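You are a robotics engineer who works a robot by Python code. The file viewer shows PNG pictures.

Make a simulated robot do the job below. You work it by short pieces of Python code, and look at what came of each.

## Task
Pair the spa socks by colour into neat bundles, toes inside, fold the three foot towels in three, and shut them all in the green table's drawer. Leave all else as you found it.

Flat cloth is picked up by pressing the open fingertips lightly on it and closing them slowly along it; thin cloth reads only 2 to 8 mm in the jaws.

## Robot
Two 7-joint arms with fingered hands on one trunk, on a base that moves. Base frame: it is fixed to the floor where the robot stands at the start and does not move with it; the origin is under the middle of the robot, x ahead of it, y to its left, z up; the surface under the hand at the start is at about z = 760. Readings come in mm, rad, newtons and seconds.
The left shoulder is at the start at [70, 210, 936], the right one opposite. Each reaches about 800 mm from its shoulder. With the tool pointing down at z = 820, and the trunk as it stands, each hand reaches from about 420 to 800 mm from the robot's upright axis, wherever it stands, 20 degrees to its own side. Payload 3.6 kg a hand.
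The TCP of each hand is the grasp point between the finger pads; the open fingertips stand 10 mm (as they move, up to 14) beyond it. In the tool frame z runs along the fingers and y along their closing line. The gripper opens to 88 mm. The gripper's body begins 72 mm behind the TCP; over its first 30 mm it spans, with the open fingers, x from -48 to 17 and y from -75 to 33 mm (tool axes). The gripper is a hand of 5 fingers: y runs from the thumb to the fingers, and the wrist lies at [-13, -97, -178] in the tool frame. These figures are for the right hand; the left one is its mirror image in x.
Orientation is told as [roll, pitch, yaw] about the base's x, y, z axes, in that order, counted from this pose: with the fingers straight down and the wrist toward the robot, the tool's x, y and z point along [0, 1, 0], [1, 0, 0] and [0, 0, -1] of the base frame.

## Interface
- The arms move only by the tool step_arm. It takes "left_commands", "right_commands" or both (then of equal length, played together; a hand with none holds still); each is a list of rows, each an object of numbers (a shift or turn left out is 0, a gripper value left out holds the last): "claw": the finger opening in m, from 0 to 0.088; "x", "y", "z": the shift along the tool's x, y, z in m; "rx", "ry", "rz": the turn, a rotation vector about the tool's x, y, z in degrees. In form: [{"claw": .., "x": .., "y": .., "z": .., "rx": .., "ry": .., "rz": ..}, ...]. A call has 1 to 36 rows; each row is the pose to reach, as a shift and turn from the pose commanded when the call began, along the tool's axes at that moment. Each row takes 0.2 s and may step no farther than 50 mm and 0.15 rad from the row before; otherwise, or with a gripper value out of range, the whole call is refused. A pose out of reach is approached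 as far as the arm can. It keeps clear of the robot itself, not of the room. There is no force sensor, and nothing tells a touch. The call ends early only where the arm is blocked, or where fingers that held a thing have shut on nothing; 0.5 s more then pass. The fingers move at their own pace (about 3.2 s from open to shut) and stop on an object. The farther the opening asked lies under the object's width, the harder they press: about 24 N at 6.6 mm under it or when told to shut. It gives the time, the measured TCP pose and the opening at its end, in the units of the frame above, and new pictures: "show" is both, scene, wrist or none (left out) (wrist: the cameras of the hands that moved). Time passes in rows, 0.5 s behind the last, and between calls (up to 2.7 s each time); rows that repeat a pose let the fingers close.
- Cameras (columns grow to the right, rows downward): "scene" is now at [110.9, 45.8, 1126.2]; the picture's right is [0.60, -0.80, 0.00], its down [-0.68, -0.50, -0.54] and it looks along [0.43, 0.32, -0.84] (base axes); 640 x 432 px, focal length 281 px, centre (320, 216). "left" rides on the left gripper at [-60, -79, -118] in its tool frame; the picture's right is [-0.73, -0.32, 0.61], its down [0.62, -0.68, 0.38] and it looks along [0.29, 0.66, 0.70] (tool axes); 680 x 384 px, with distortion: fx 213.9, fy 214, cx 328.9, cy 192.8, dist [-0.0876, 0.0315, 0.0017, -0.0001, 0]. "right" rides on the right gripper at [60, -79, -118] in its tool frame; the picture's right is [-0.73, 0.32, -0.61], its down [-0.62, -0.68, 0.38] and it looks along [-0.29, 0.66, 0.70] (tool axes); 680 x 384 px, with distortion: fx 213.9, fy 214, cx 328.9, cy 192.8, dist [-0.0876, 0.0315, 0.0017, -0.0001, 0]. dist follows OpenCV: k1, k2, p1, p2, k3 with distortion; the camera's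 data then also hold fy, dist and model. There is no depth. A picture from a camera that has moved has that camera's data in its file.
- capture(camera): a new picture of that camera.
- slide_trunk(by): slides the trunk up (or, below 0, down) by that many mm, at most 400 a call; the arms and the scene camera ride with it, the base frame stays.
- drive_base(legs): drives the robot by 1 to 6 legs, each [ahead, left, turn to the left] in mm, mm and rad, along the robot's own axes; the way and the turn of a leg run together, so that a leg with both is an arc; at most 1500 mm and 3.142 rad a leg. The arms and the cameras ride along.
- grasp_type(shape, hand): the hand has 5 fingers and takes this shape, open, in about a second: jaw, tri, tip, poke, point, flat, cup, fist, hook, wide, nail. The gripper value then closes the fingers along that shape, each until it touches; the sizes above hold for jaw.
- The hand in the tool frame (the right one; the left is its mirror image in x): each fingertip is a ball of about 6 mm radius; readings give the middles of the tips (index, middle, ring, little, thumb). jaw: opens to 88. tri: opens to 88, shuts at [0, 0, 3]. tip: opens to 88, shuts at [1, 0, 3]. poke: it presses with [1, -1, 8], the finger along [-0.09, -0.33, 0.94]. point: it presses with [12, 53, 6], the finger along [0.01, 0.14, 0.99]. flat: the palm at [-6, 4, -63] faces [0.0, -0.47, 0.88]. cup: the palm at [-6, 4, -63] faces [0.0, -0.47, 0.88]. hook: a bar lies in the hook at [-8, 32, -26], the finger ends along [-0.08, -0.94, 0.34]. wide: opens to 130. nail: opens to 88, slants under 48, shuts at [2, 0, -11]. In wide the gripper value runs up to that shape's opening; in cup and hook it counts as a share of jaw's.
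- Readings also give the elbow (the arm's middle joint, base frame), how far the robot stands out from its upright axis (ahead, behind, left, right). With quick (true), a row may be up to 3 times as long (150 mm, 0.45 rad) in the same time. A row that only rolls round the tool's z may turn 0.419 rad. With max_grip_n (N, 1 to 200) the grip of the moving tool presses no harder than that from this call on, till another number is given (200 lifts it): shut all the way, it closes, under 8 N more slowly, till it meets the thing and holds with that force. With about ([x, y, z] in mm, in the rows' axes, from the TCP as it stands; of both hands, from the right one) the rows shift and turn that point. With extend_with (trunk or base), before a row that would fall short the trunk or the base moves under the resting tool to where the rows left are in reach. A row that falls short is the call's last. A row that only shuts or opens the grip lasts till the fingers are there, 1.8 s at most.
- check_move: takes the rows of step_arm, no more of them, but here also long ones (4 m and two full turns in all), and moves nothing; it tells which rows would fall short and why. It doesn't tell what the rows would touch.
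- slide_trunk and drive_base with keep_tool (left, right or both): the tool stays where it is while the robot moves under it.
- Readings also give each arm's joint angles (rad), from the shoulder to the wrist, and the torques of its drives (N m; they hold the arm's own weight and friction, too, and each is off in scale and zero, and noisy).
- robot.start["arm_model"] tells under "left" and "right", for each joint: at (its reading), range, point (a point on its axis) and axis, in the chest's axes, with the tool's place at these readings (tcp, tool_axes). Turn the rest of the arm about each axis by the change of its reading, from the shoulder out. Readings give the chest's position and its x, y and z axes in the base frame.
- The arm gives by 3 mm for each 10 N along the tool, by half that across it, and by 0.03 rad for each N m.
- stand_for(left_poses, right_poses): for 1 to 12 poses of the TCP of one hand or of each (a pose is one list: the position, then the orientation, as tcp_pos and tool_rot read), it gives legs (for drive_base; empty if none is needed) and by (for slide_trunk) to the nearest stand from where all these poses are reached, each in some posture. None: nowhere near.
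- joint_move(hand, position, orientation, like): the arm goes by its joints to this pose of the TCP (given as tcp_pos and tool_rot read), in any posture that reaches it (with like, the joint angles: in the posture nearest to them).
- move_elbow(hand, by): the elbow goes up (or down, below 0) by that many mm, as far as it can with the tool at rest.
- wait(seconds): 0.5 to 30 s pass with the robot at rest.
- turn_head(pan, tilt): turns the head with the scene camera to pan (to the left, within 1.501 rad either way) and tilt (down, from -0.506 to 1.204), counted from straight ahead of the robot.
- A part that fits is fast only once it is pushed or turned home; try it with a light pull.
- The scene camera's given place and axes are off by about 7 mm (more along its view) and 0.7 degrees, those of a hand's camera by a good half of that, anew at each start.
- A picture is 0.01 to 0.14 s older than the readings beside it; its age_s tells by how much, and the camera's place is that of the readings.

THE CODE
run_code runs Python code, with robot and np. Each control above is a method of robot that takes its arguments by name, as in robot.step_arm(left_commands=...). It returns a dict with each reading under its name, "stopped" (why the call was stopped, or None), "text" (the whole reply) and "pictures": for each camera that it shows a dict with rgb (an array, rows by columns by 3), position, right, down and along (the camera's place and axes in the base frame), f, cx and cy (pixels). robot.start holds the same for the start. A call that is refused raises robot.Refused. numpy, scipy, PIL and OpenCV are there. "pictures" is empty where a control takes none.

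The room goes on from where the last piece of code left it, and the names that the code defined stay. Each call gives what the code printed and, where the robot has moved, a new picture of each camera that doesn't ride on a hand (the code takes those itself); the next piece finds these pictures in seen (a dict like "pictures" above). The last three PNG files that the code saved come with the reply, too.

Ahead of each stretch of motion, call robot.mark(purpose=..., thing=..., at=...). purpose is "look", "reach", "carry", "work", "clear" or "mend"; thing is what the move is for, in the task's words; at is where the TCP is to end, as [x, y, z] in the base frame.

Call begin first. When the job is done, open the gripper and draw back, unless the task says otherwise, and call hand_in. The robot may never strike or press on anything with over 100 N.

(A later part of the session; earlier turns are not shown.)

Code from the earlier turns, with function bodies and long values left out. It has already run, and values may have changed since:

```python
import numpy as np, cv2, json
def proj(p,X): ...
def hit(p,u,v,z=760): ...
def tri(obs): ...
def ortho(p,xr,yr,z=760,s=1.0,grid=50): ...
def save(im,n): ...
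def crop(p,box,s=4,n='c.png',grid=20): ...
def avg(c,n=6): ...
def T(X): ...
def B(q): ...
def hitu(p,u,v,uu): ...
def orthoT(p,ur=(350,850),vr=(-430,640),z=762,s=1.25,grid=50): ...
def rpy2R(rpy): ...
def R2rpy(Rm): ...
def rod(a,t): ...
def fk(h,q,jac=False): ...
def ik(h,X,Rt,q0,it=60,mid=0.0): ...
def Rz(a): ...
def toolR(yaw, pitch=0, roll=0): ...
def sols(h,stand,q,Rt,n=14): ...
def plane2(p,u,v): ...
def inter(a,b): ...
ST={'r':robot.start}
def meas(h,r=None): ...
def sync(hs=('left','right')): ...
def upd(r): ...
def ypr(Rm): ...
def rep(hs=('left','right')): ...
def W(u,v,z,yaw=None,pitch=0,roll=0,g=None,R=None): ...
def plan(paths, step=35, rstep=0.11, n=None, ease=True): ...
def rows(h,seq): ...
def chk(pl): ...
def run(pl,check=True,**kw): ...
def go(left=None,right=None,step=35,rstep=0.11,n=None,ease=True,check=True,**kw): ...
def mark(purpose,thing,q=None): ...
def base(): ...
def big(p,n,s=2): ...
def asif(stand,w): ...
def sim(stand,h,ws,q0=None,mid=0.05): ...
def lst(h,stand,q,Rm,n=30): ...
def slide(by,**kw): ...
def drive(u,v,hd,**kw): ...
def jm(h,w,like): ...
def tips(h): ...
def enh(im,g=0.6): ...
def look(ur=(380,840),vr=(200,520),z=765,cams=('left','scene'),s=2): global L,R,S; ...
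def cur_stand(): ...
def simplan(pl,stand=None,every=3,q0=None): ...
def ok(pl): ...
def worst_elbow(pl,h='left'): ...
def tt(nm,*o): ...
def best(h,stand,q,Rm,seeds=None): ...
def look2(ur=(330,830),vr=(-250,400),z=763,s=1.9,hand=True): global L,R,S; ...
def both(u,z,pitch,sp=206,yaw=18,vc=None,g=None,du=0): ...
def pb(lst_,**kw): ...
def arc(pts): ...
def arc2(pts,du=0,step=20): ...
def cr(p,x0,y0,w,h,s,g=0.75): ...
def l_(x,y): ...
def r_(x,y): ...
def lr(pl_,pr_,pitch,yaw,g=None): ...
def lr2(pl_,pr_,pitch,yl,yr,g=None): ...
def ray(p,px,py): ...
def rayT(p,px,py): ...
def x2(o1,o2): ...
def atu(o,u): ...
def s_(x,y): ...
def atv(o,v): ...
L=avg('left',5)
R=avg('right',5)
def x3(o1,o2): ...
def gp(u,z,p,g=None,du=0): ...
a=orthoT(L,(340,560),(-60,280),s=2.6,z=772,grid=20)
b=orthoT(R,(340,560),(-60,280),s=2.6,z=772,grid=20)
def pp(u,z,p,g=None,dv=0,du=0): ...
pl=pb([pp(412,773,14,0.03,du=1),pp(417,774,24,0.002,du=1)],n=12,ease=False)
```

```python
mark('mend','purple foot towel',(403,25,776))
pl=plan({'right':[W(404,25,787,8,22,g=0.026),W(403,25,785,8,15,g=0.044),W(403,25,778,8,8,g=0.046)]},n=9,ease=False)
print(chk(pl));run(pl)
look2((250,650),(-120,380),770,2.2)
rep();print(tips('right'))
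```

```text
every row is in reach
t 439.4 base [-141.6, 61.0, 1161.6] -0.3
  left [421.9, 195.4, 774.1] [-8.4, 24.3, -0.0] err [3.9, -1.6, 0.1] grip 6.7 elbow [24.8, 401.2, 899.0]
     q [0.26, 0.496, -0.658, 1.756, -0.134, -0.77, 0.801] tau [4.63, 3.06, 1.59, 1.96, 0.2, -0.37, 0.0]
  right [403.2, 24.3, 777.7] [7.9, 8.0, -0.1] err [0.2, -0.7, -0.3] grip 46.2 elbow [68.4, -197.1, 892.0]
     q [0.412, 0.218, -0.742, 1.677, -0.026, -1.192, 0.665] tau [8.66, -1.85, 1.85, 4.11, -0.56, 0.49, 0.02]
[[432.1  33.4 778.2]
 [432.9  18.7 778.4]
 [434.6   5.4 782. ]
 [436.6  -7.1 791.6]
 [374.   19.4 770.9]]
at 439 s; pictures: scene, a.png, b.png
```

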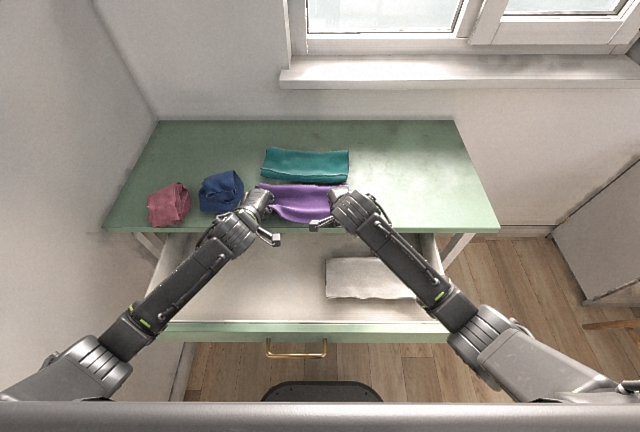

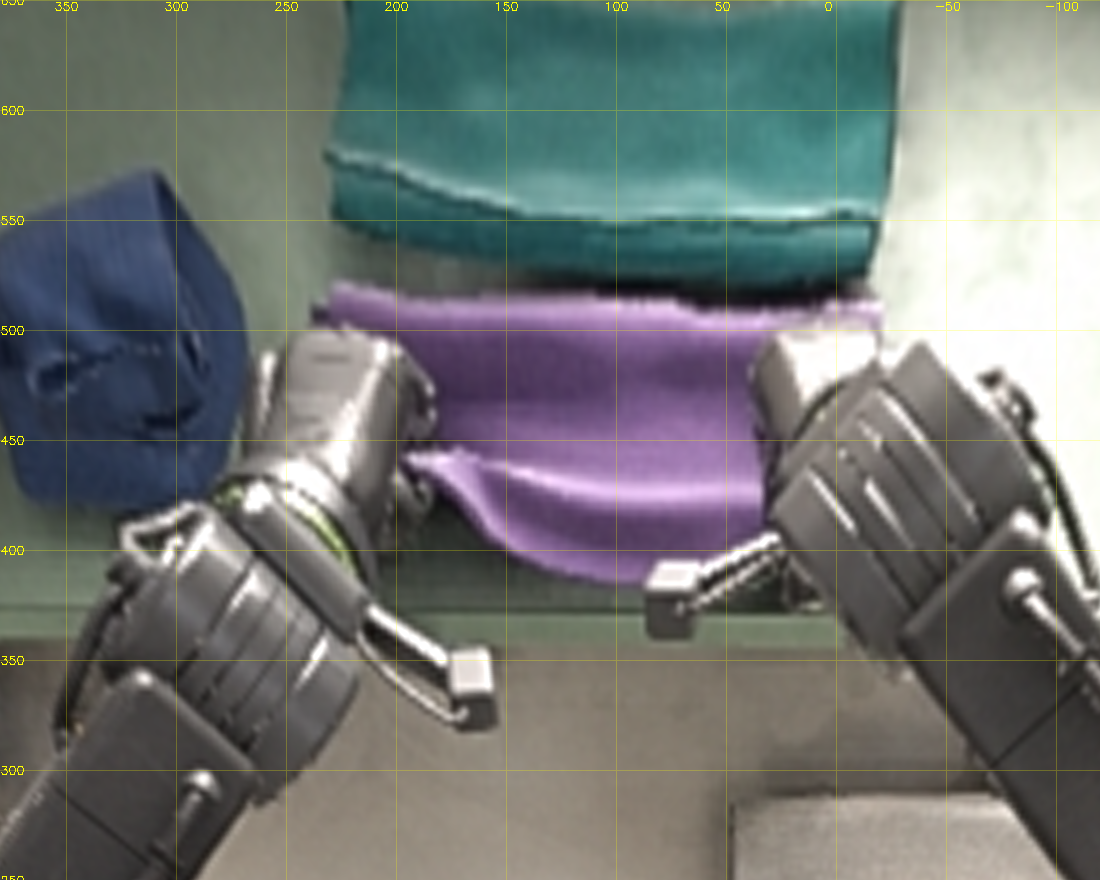

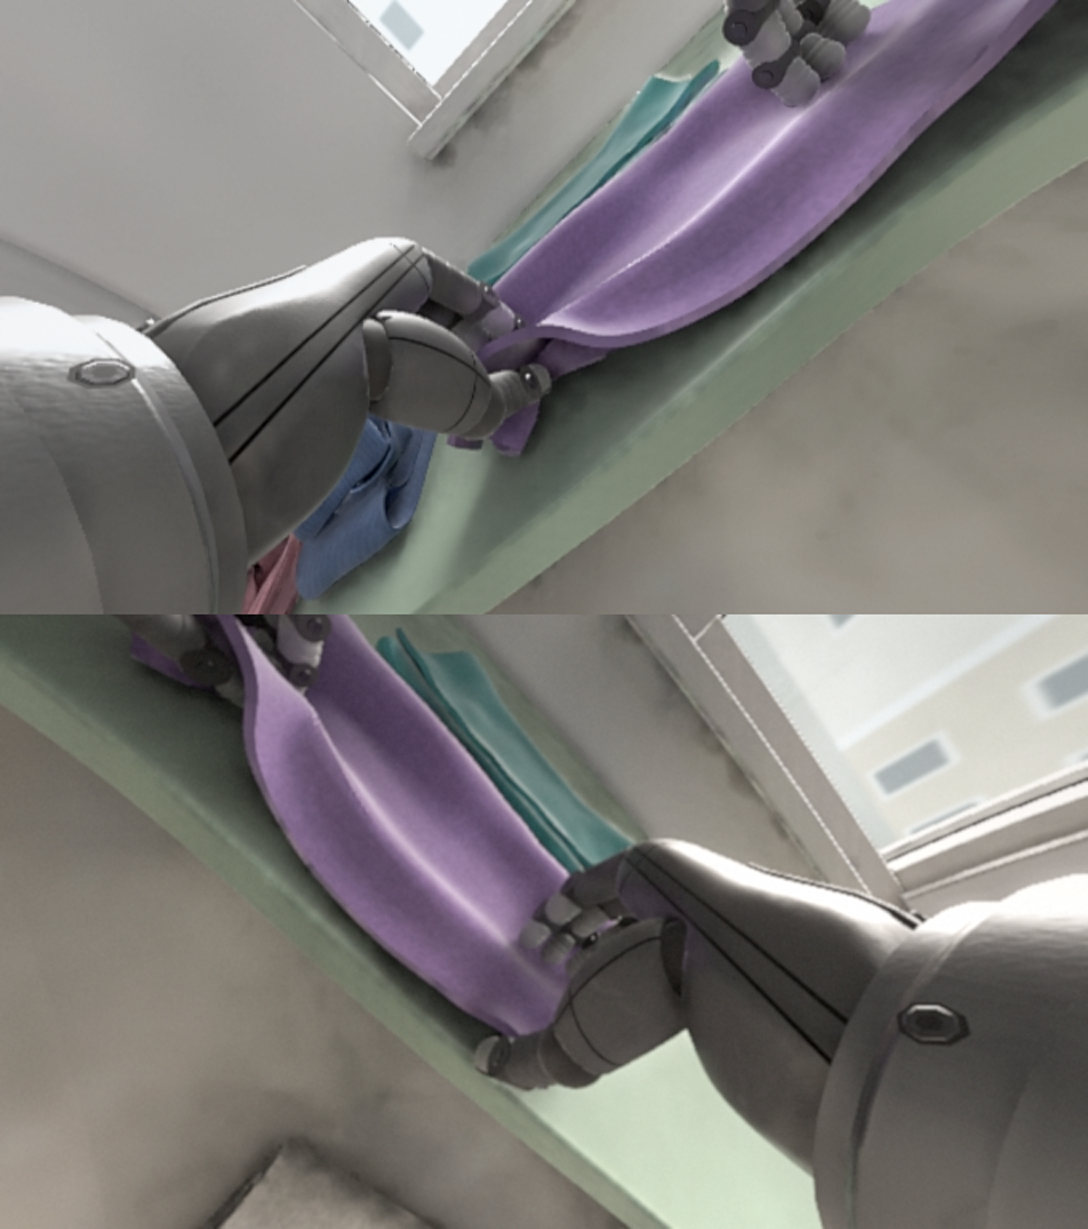

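```python
pl=plan({'right':[W(410,25,775,8,8,g=0.05),W(415,25,774.5,8,9,g=0.028),W(419,25,774.5,8,15,g=0.01),W(420,25,775,8,24,g=0.002)]},n=15,ease=False)
print(chk(pl));run(pl)
look2((250,650),(-120,380),770,2.2)
rep();print(tips('right'))
```

```text
every row is in reach
t 443.0 base [-141.5, 61.0, 1161.6] -0.3
  left [422.0, 195.5, 774.1] [-8.4, 24.3, -0.0] err [4.0, -1.5, 0.1] grip 6.7 elbow [24.8, 401.2, 899.0]
     q [0.26, 0.496, -0.658, 1.754, -0.134, -0.768, 0.801] tau [4.69, 2.86, 1.67, 2.04, 0.15, -0.46, 0.0]
  right [420.2, 24.6, 775.2] [8.1, 24.0, -0.1] err [0.2, -0.4, 0.2] grip 9.6 elbow [39.4, -199.8, 879.0]
     q [0.305, 0.227, -0.735, 1.658, -0.321, -0.885, 0.806] tau [6.56, -0.32, 1.78, 3.59, -0.6, 0.1, 0.02]
[[432.   28.8 777.6]
 [432.9  15.7 777. ]
 [431.2   2.8 777.9]
 [428.  -10.8 787.6]
 [418.2  25.  775. ]]
at 443 s; pictures: scene, a.png, b.png
```

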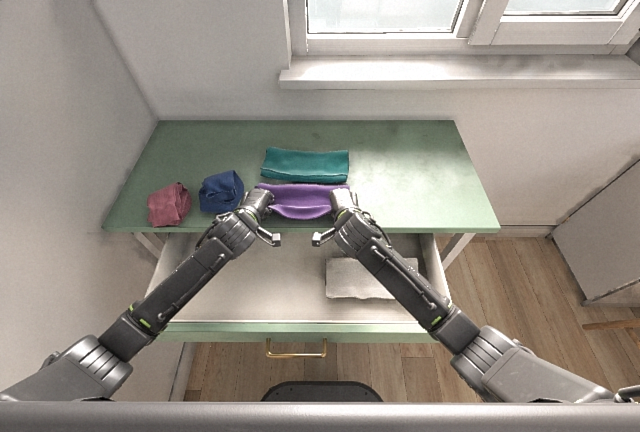

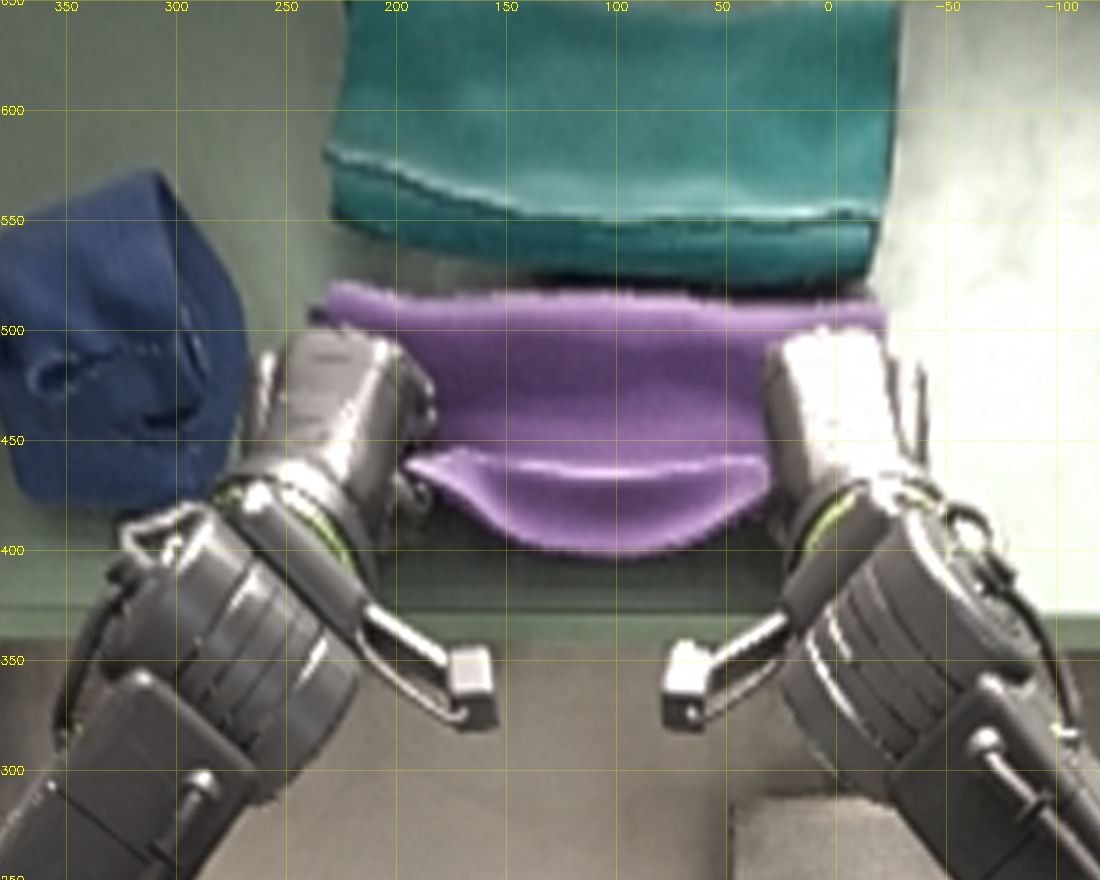

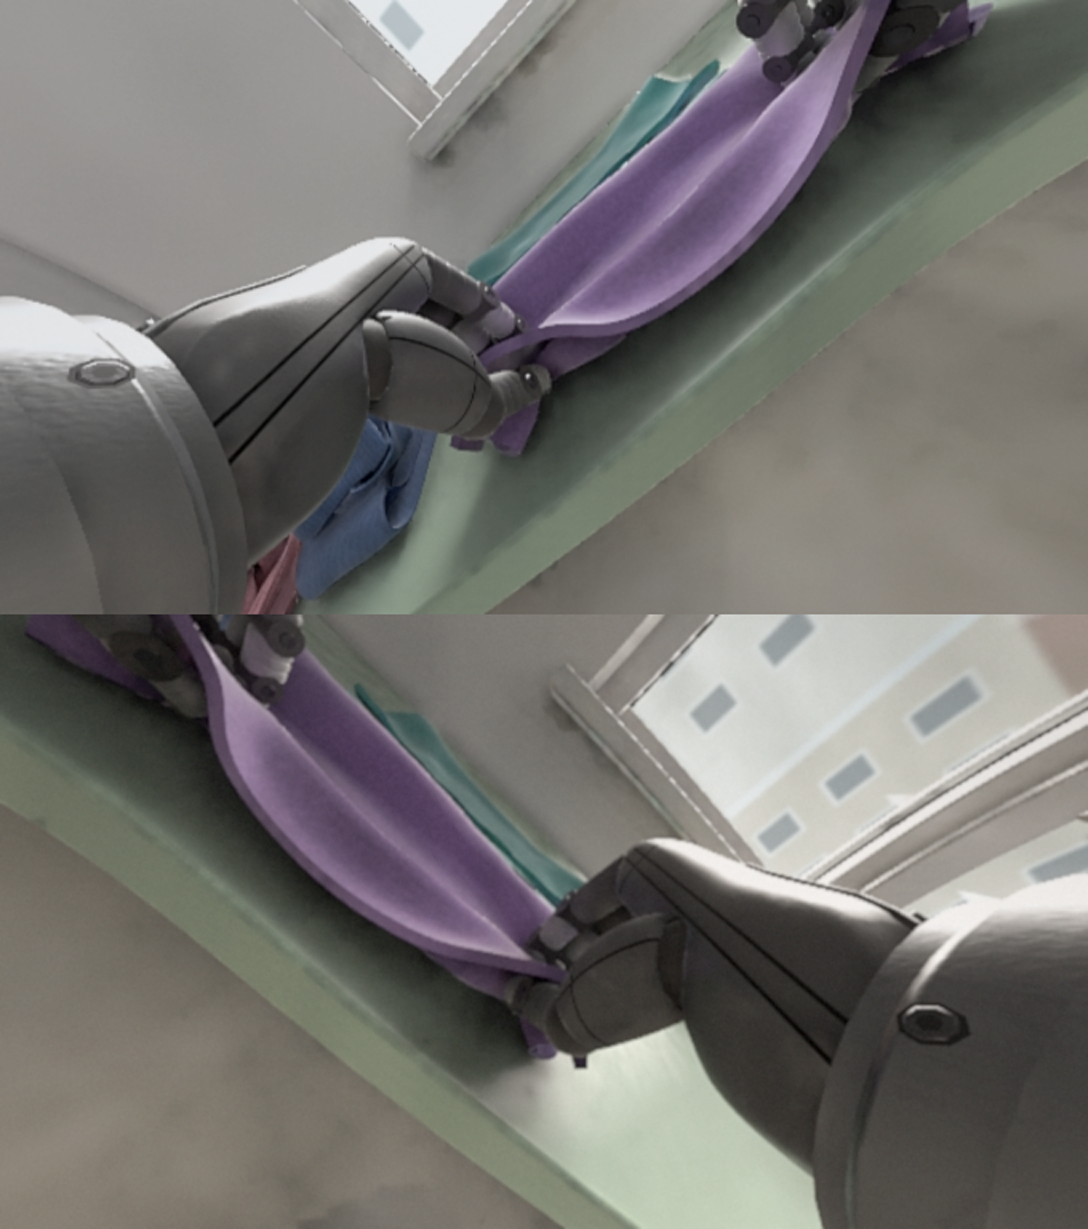

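```python
mark('carry','purple foot towel',(262,272,670))
pl=pb([pp(420,800,23),pp(414,835,21,dv=3)],step=14)
print(len(pl['left']),chk(pl));run(pl)
look2((250,650),(-120,380),770,2.2)
rep()
```

```text
7 every row is in reach
t 445.9 base [-141.6, 61.0, 1161.8] -0.3
  left [413.2, 199.3, 834.8] [-7.9, 21.3, -0.1] err [-0.8, -0.7, -0.2] grip 6.7 elbow [41.3, 421.6, 917.0]
     q [0.337, 0.569, -0.654, 1.946, 0.033, -1.007, 0.75] tau [7.67, 3.5, 3.86, 4.7, -0.33, 0.44, 0.02]
  right [414.4, 27.3, 834.7] [8.1, 21.0, 0.1] err [0.4, -0.7, -0.3] grip 8.5 elbow [56.7, -202.2, 887.0]
     q [0.368, 0.232, -0.716, 1.829, -0.178, -1.119, 0.695] tau [8.25, -0.9, 2.11, 4.44, -0.66, 0.47, 0.02]
at 446 s; pictures: scene, a.png, b.png
```

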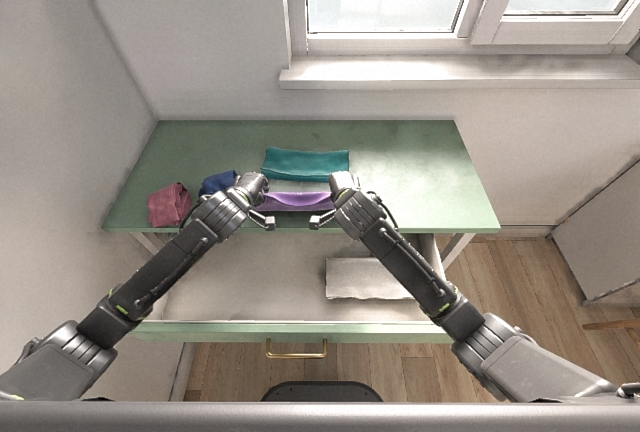

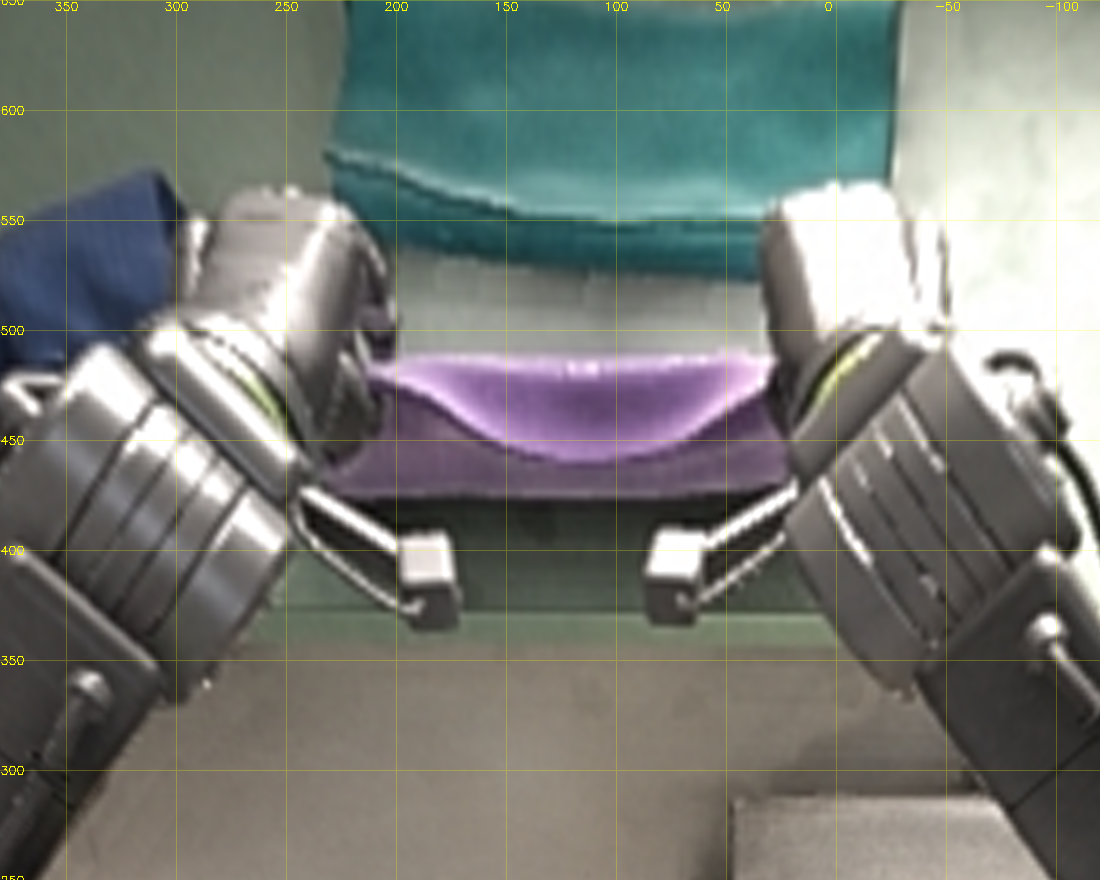

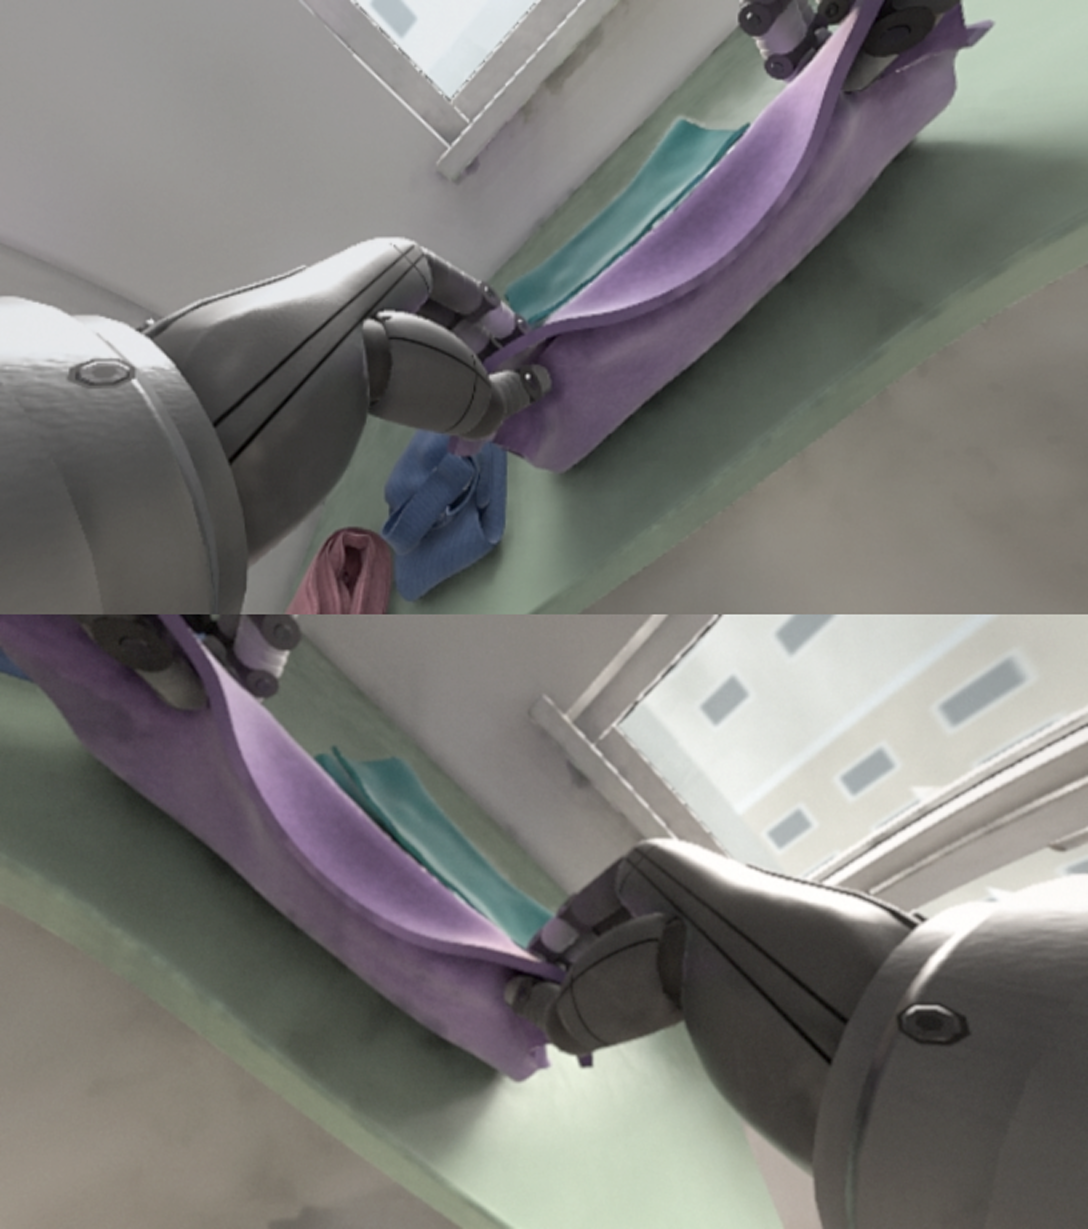

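```python
pl=pb([pp(395,862,20,dv=12),pp(350,862,19,dv=45),pp(336,820,18,dv=70),pp(339,770,17,dv=73),pp(342,746,17,dv=73),pp(337,735,16,dv=73),pp(320,720,14,dv=73),pp(303,705,12,dv=73)],step=17)
print(len(pl['left']),chk(pl),worst_elbow(pl));run(pl)
look2((130,530),(-120,480),660,2.0)
rep()
```

```text
19 every row is in reach 535
t 450.2 base [-141.5, 61.0, 1161.2] -0.3
  left [302.8, 270.0, 705.0] [-8.1, 12.0, 0.2] err [-0.2, -0.0, 0.0] grip 6.7 elbow [-59.1, 467.0, 924.0]
     q [-0.058, 0.744, -0.586, 1.932, -0.044, -0.754, 0.841] tau [4.82, 6.04, 3.24, 4.99, -0.2, 0.37, 0.01]
  right [303.2, 97.7, 705.3] [8.0, 11.9, 0.2] err [0.2, -0.3, 0.3] grip 3.7 elbow [-5.5, -166.3, 861.0]
     q [0.162, 0.131, -0.929, 1.672, -0.442, -1.086, 0.932] tau [5.63, -3.78, 0.8, 5.05, -0.55, 0.29, -0.02]
at 450 s; pictures: scene, a.png, b.png
```

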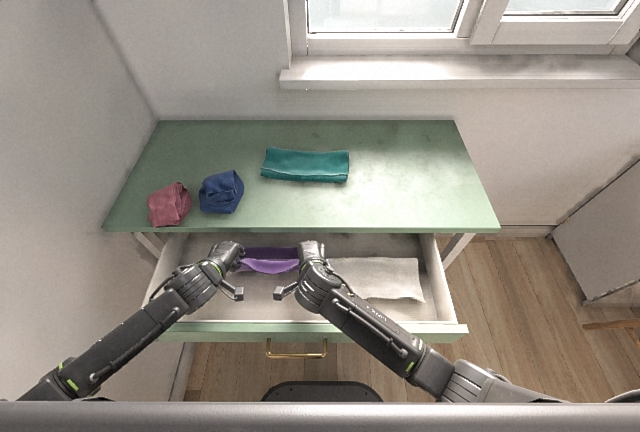

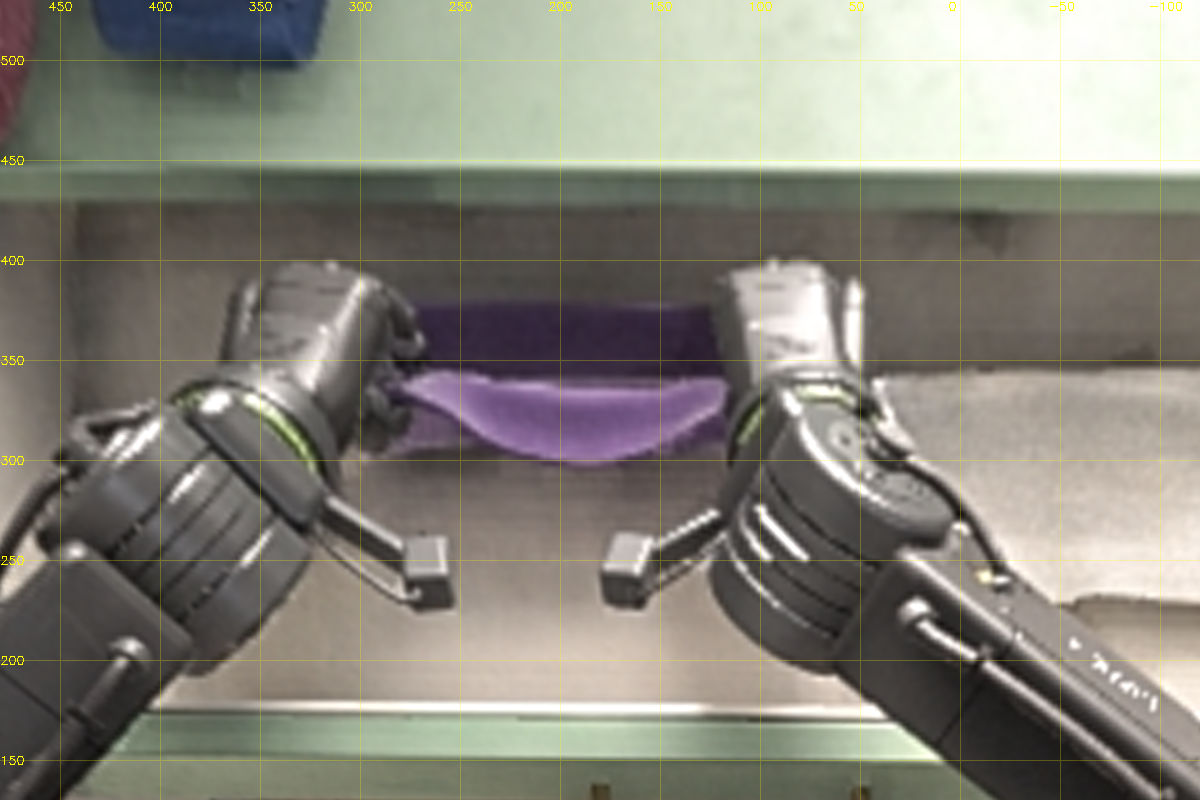

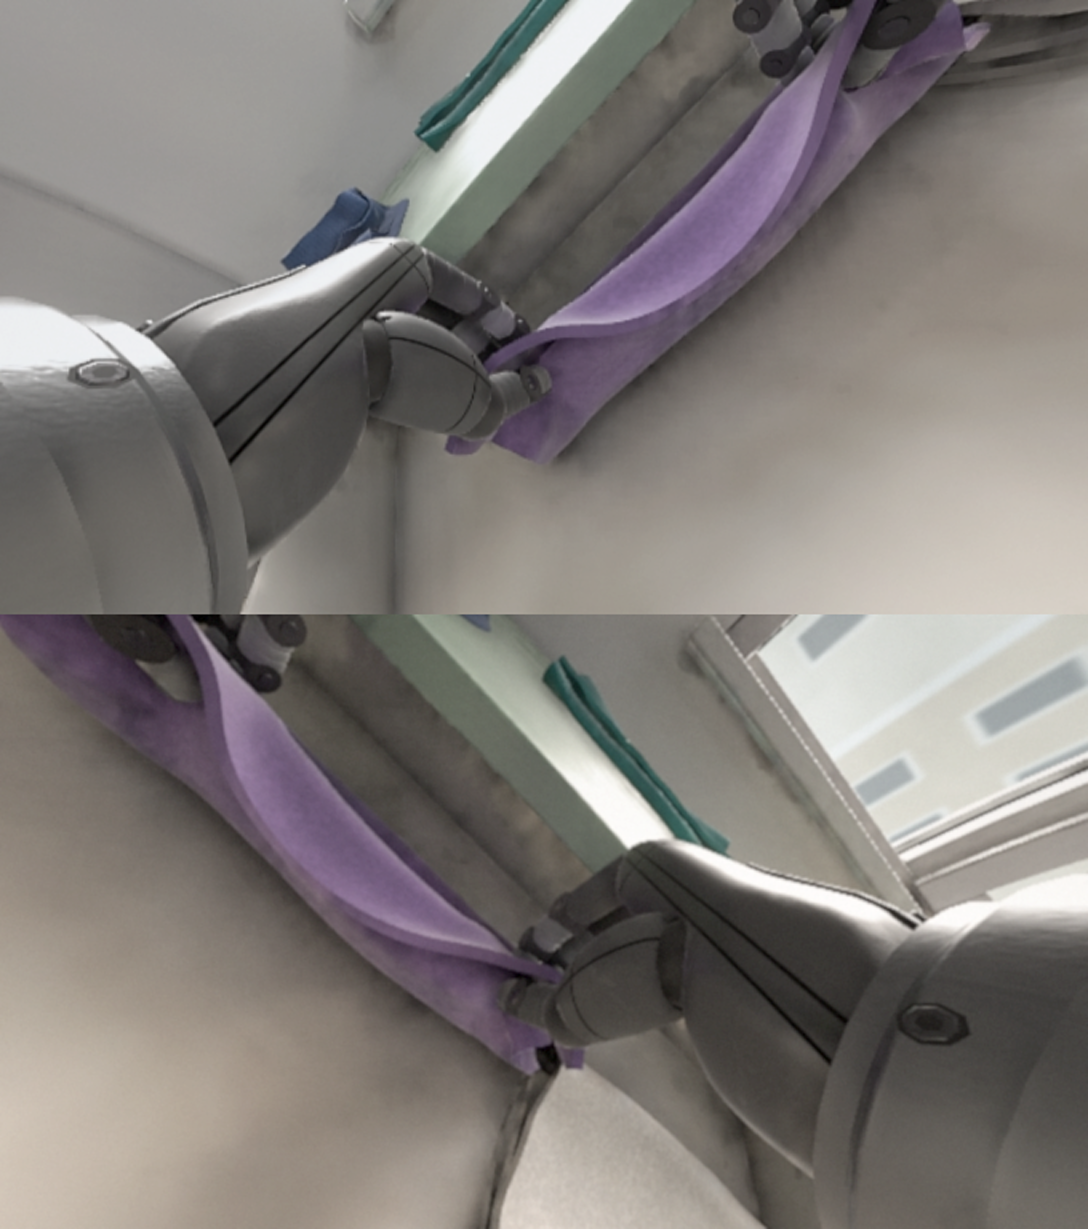

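```python
mark('carry','purple foot towel',(350,274,666))
pl=pb([pp(286,688,12,dv=76),pp(276,672,14,dv=77),pp(282,666,18,dv=77),pp(310,666,24,dv=77)],step=10)
print(len(pl['left']),chk(pl),worst_elbow(pl));run(pl)
look2((130,530),(-120,480),660,2.0)
rep()
```

```text
10 every row is in reach 514
t 452.8 base [-141.6, 61.0, 1161.3] -0.3
  left [308.8, 273.5, 666.4] [-8.4, 24.0, 0.3] err [-1.2, -0.5, 0.4] grip 6.7 elbow [-100.0, 419.6, 893.0]
     q [-0.211, 0.543, -0.421, 1.724, -0.438, -0.377, 0.955] tau [2.99, 4.43, 2.55, 4.02, -0.09, 0.25, 0.02]
  right [310.2, 101.6, 666.1] [8.0, 24.1, -0.1] err [0.2, -0.4, 0.1] grip 3.0 elbow [-23.4, -157.2, 857.0]
     q [0.101, 0.103, -0.948, 1.457, -0.857, -0.822, 1.262] tau [5.47, -4.78, 0.44, 4.6, -0.58, 0.25, 0.0]
at 453 s; pictures: scene, a.png, b.png
```

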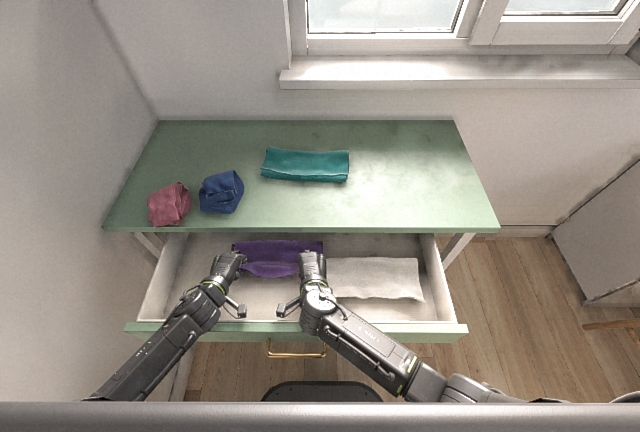

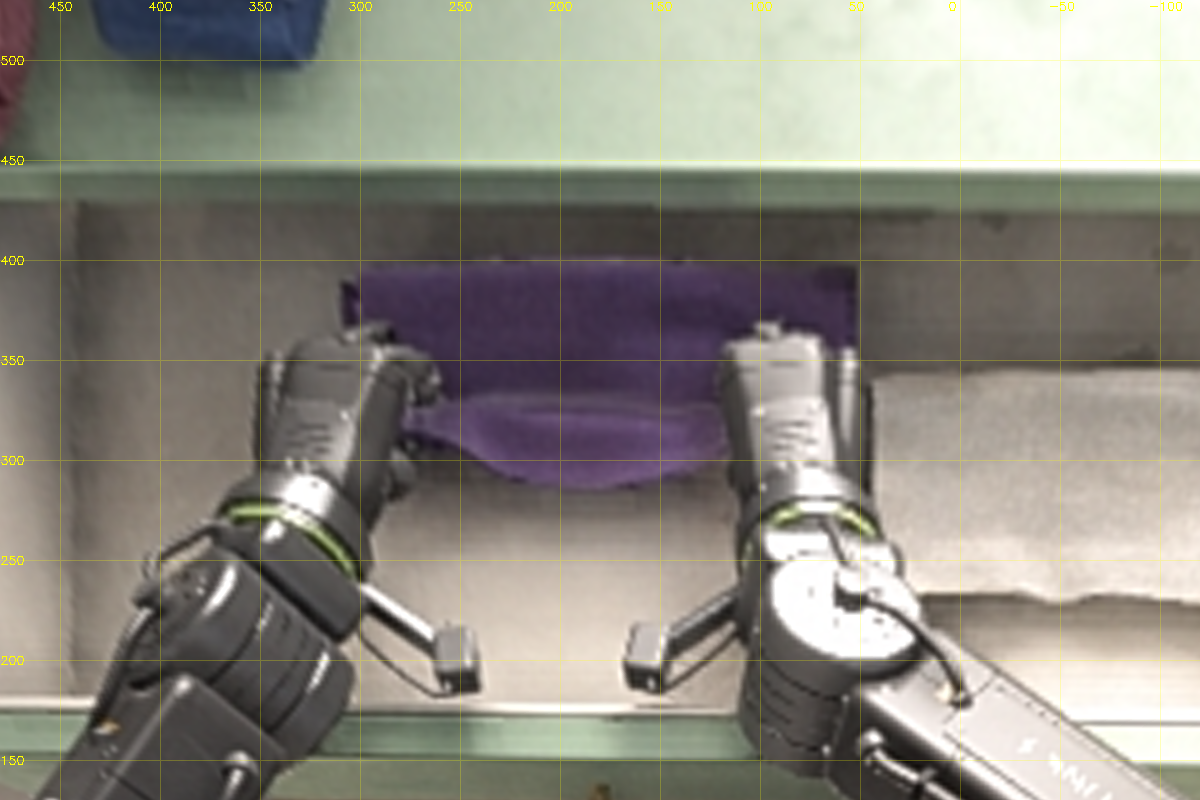

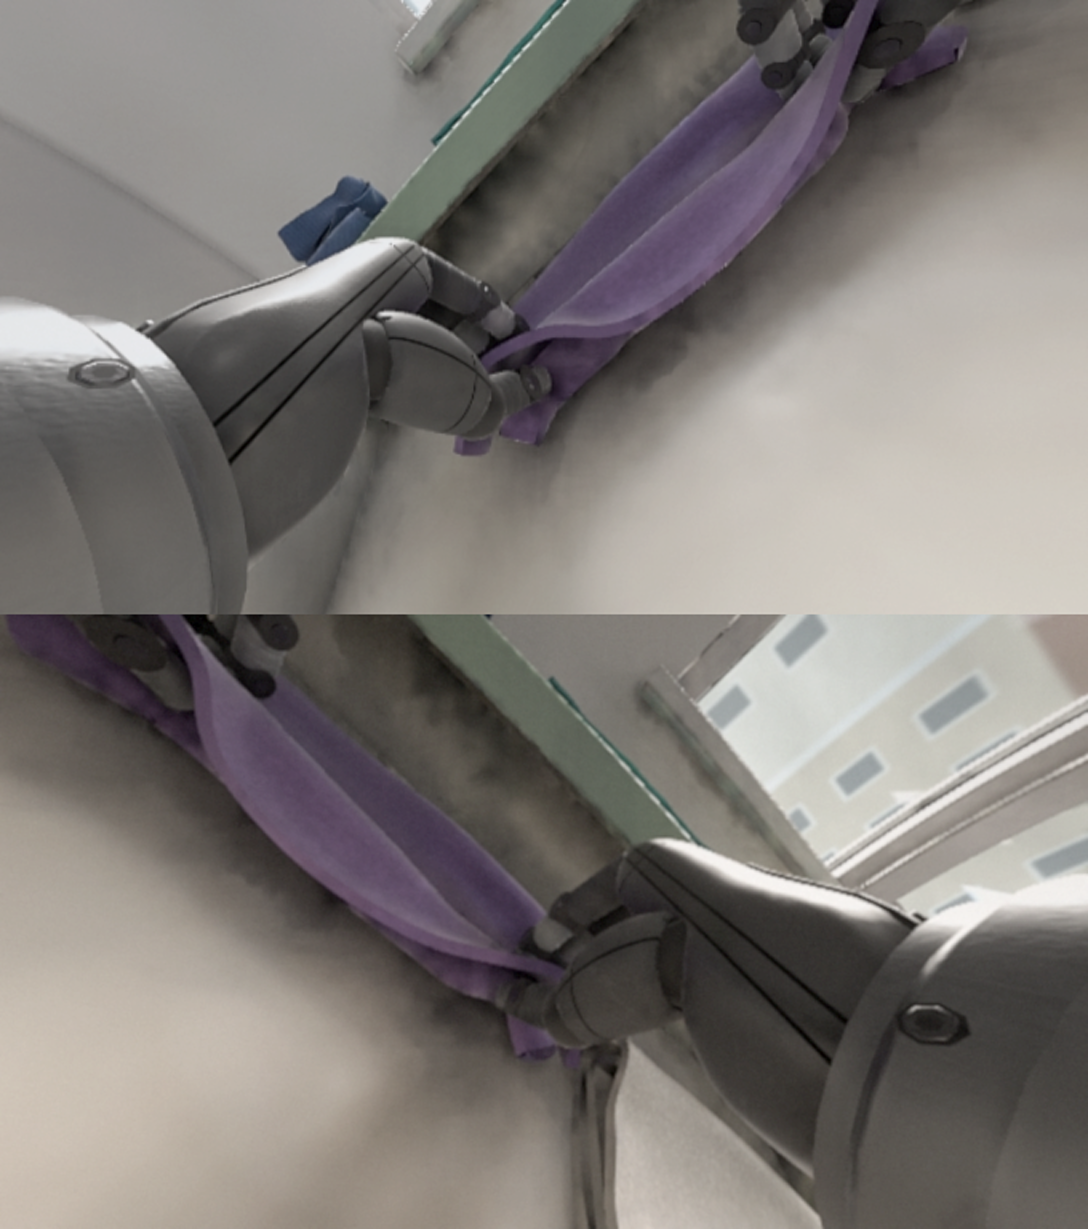

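```python
pl=pb([pp(335,666,26,dv=77),pp(358,666.5,28,dv=77)],step=10)
print(len(pl['left']),chk(pl));run(pl)
mark('clear','purple foot towel',(305,274,720))
pl=pb([pp(354,669,26,0.018,dv=77),pp(346,676,24,0.036,dv=77),pp(330,686,22,0.044,dv=77),pp(312,696,20,0.046,dv=77),pp(303,722,18,0.048,dv=77)],step=12)
print(len(pl['left']),chk(pl));run(pl)
look2((130,530),(-120,480),660,2.0)
rep()
```

```text
7 every row is in reach
13 every row is in reach
t 457.8 base [-141.6, 61.0, 1161.7] -0.3
  left [302.4, 273.2, 721.7] [-8.0, 18.3, 0.1] err [-0.6, -0.8, -0.3] grip 47.4 elbow [-77.7, 468.8, 925.0]
     q [-0.141, 0.745, -0.525, 1.976, -0.183, -0.672, 0.92] tau [3.93, 5.96, 3.03, 4.87, -0.18, 0.41, 0.03]
  right [303.2, 101.6, 722.2] [8.0, 18.1, -0.1] err [0.2, -0.4, 0.2] grip 47.0 elbow [-14.8, -168.0, 860.0]
     q [0.131, 0.138, -0.948, 1.712, -0.574, -1.049, 0.991] tau [5.72, -4.75, 0.61, 5.15, -0.67, 0.28, 0.0]
at 458 s; pictures: scene, a.png, b.png
```

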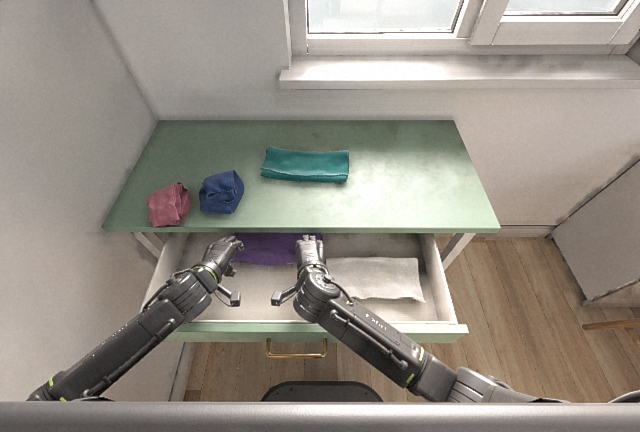

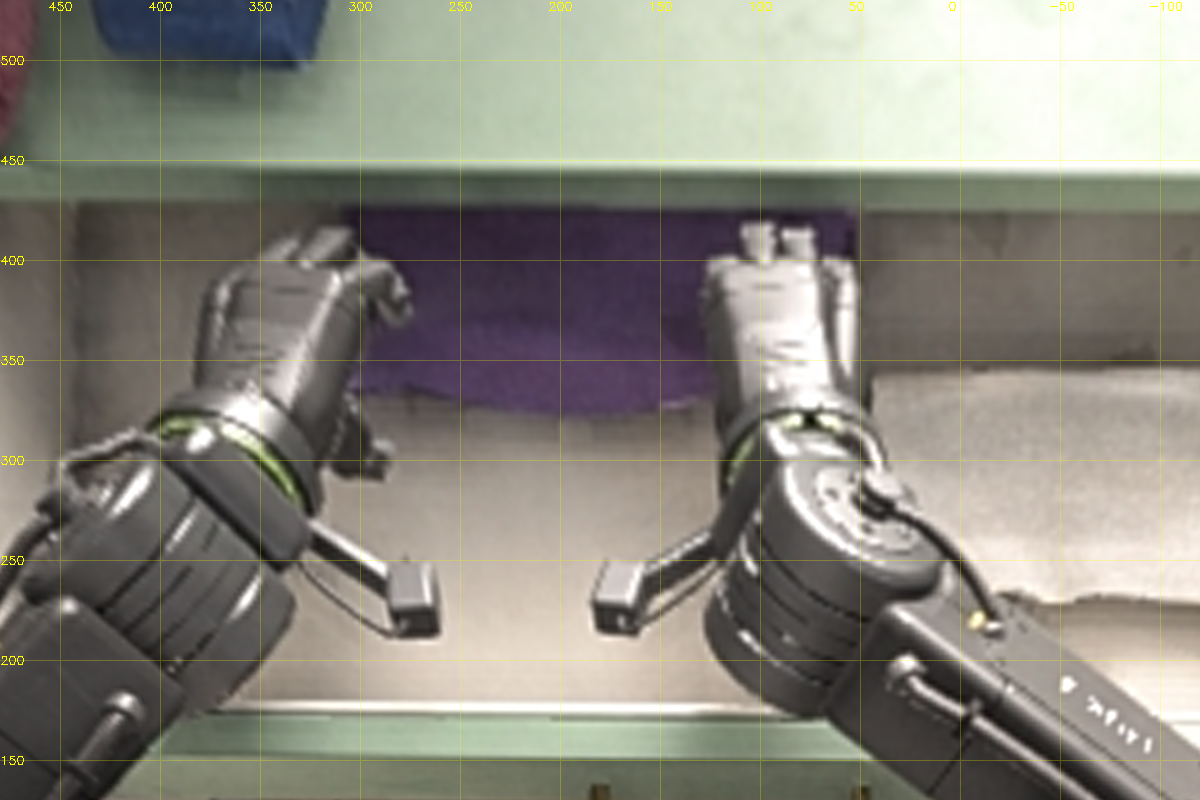

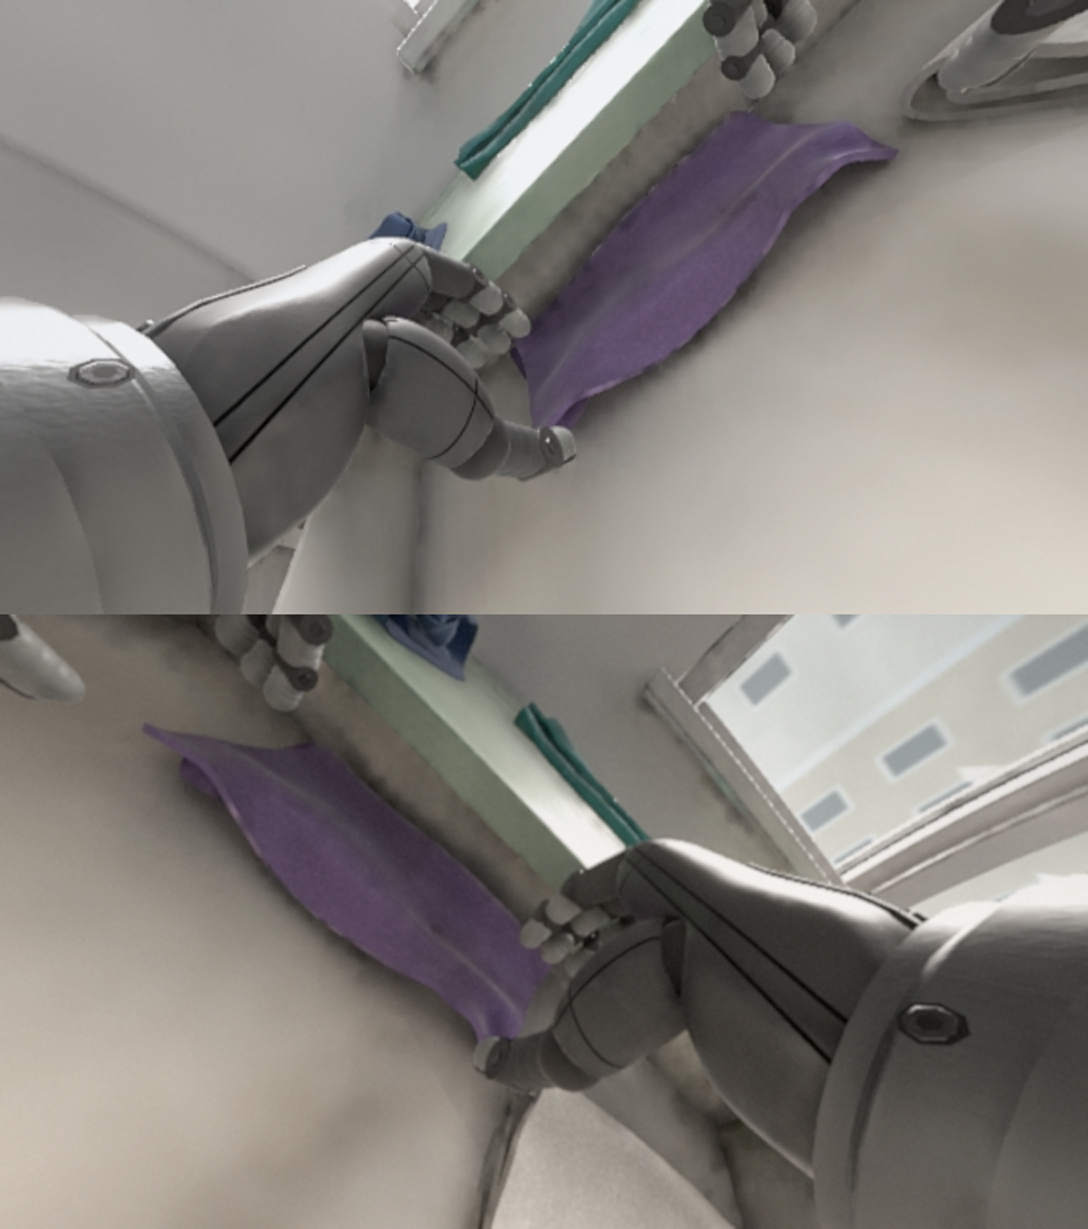

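```python
mark('reach','teal foot towel',(560,186,773))
pl=pb([pp(306,775,17,0.05,dv=70),pp(350,822,15,0.054,dv=50),lr2((470,192,830),(462,36,830),12,-3,13,0.059),lr2((538,186,806),(522,24,806),8,-2,13,0.059)],step=35)
print(len(pl['left']),chk(pl),worst_elbow(pl));run(pl)
look2((450,730),(-100,320),772,2.6)
a=orthoT(L,(480,680),(-60,280),s=2.6,z=772,grid=20);b=orthoT(R,(480,680),(-60,280),s=2.6,z=772,grid=20)
save(enh(np.vstack([a,b]),0.7),'c.png')
rep()
```

```text
12 every row is in reach 532
t 460.9 base [-141.6, 61.0, 1161.9] -0.3
  left [537.7, 184.8, 806.1] [-2.2, 8.1, 0.0] err [-0.3, -1.2, 0.1] grip 59.2 elbow [153.2, 334.2, 959.0]
     q [0.757, 0.271, -0.714, 1.21, 0.237, -1.002, 0.588] tau [12.39, 0.82, 3.22, 4.77, -0.29, 0.58, 0.08]
  right [522.1, 23.2, 806.5] [13.0, 7.9, 0.3] err [0.1, -0.8, 0.5] grip 58.1 elbow [157.0, -173.5, 957.0]
     q [0.773, 0.14, -0.764, 1.175, 0.267, -0.976, 0.473] tau [11.23, -1.86, 2.47, 4.22, -0.45, 0.57, 0.05]
at 461 s; pictures: scene, a.png, b.png, c.png
```

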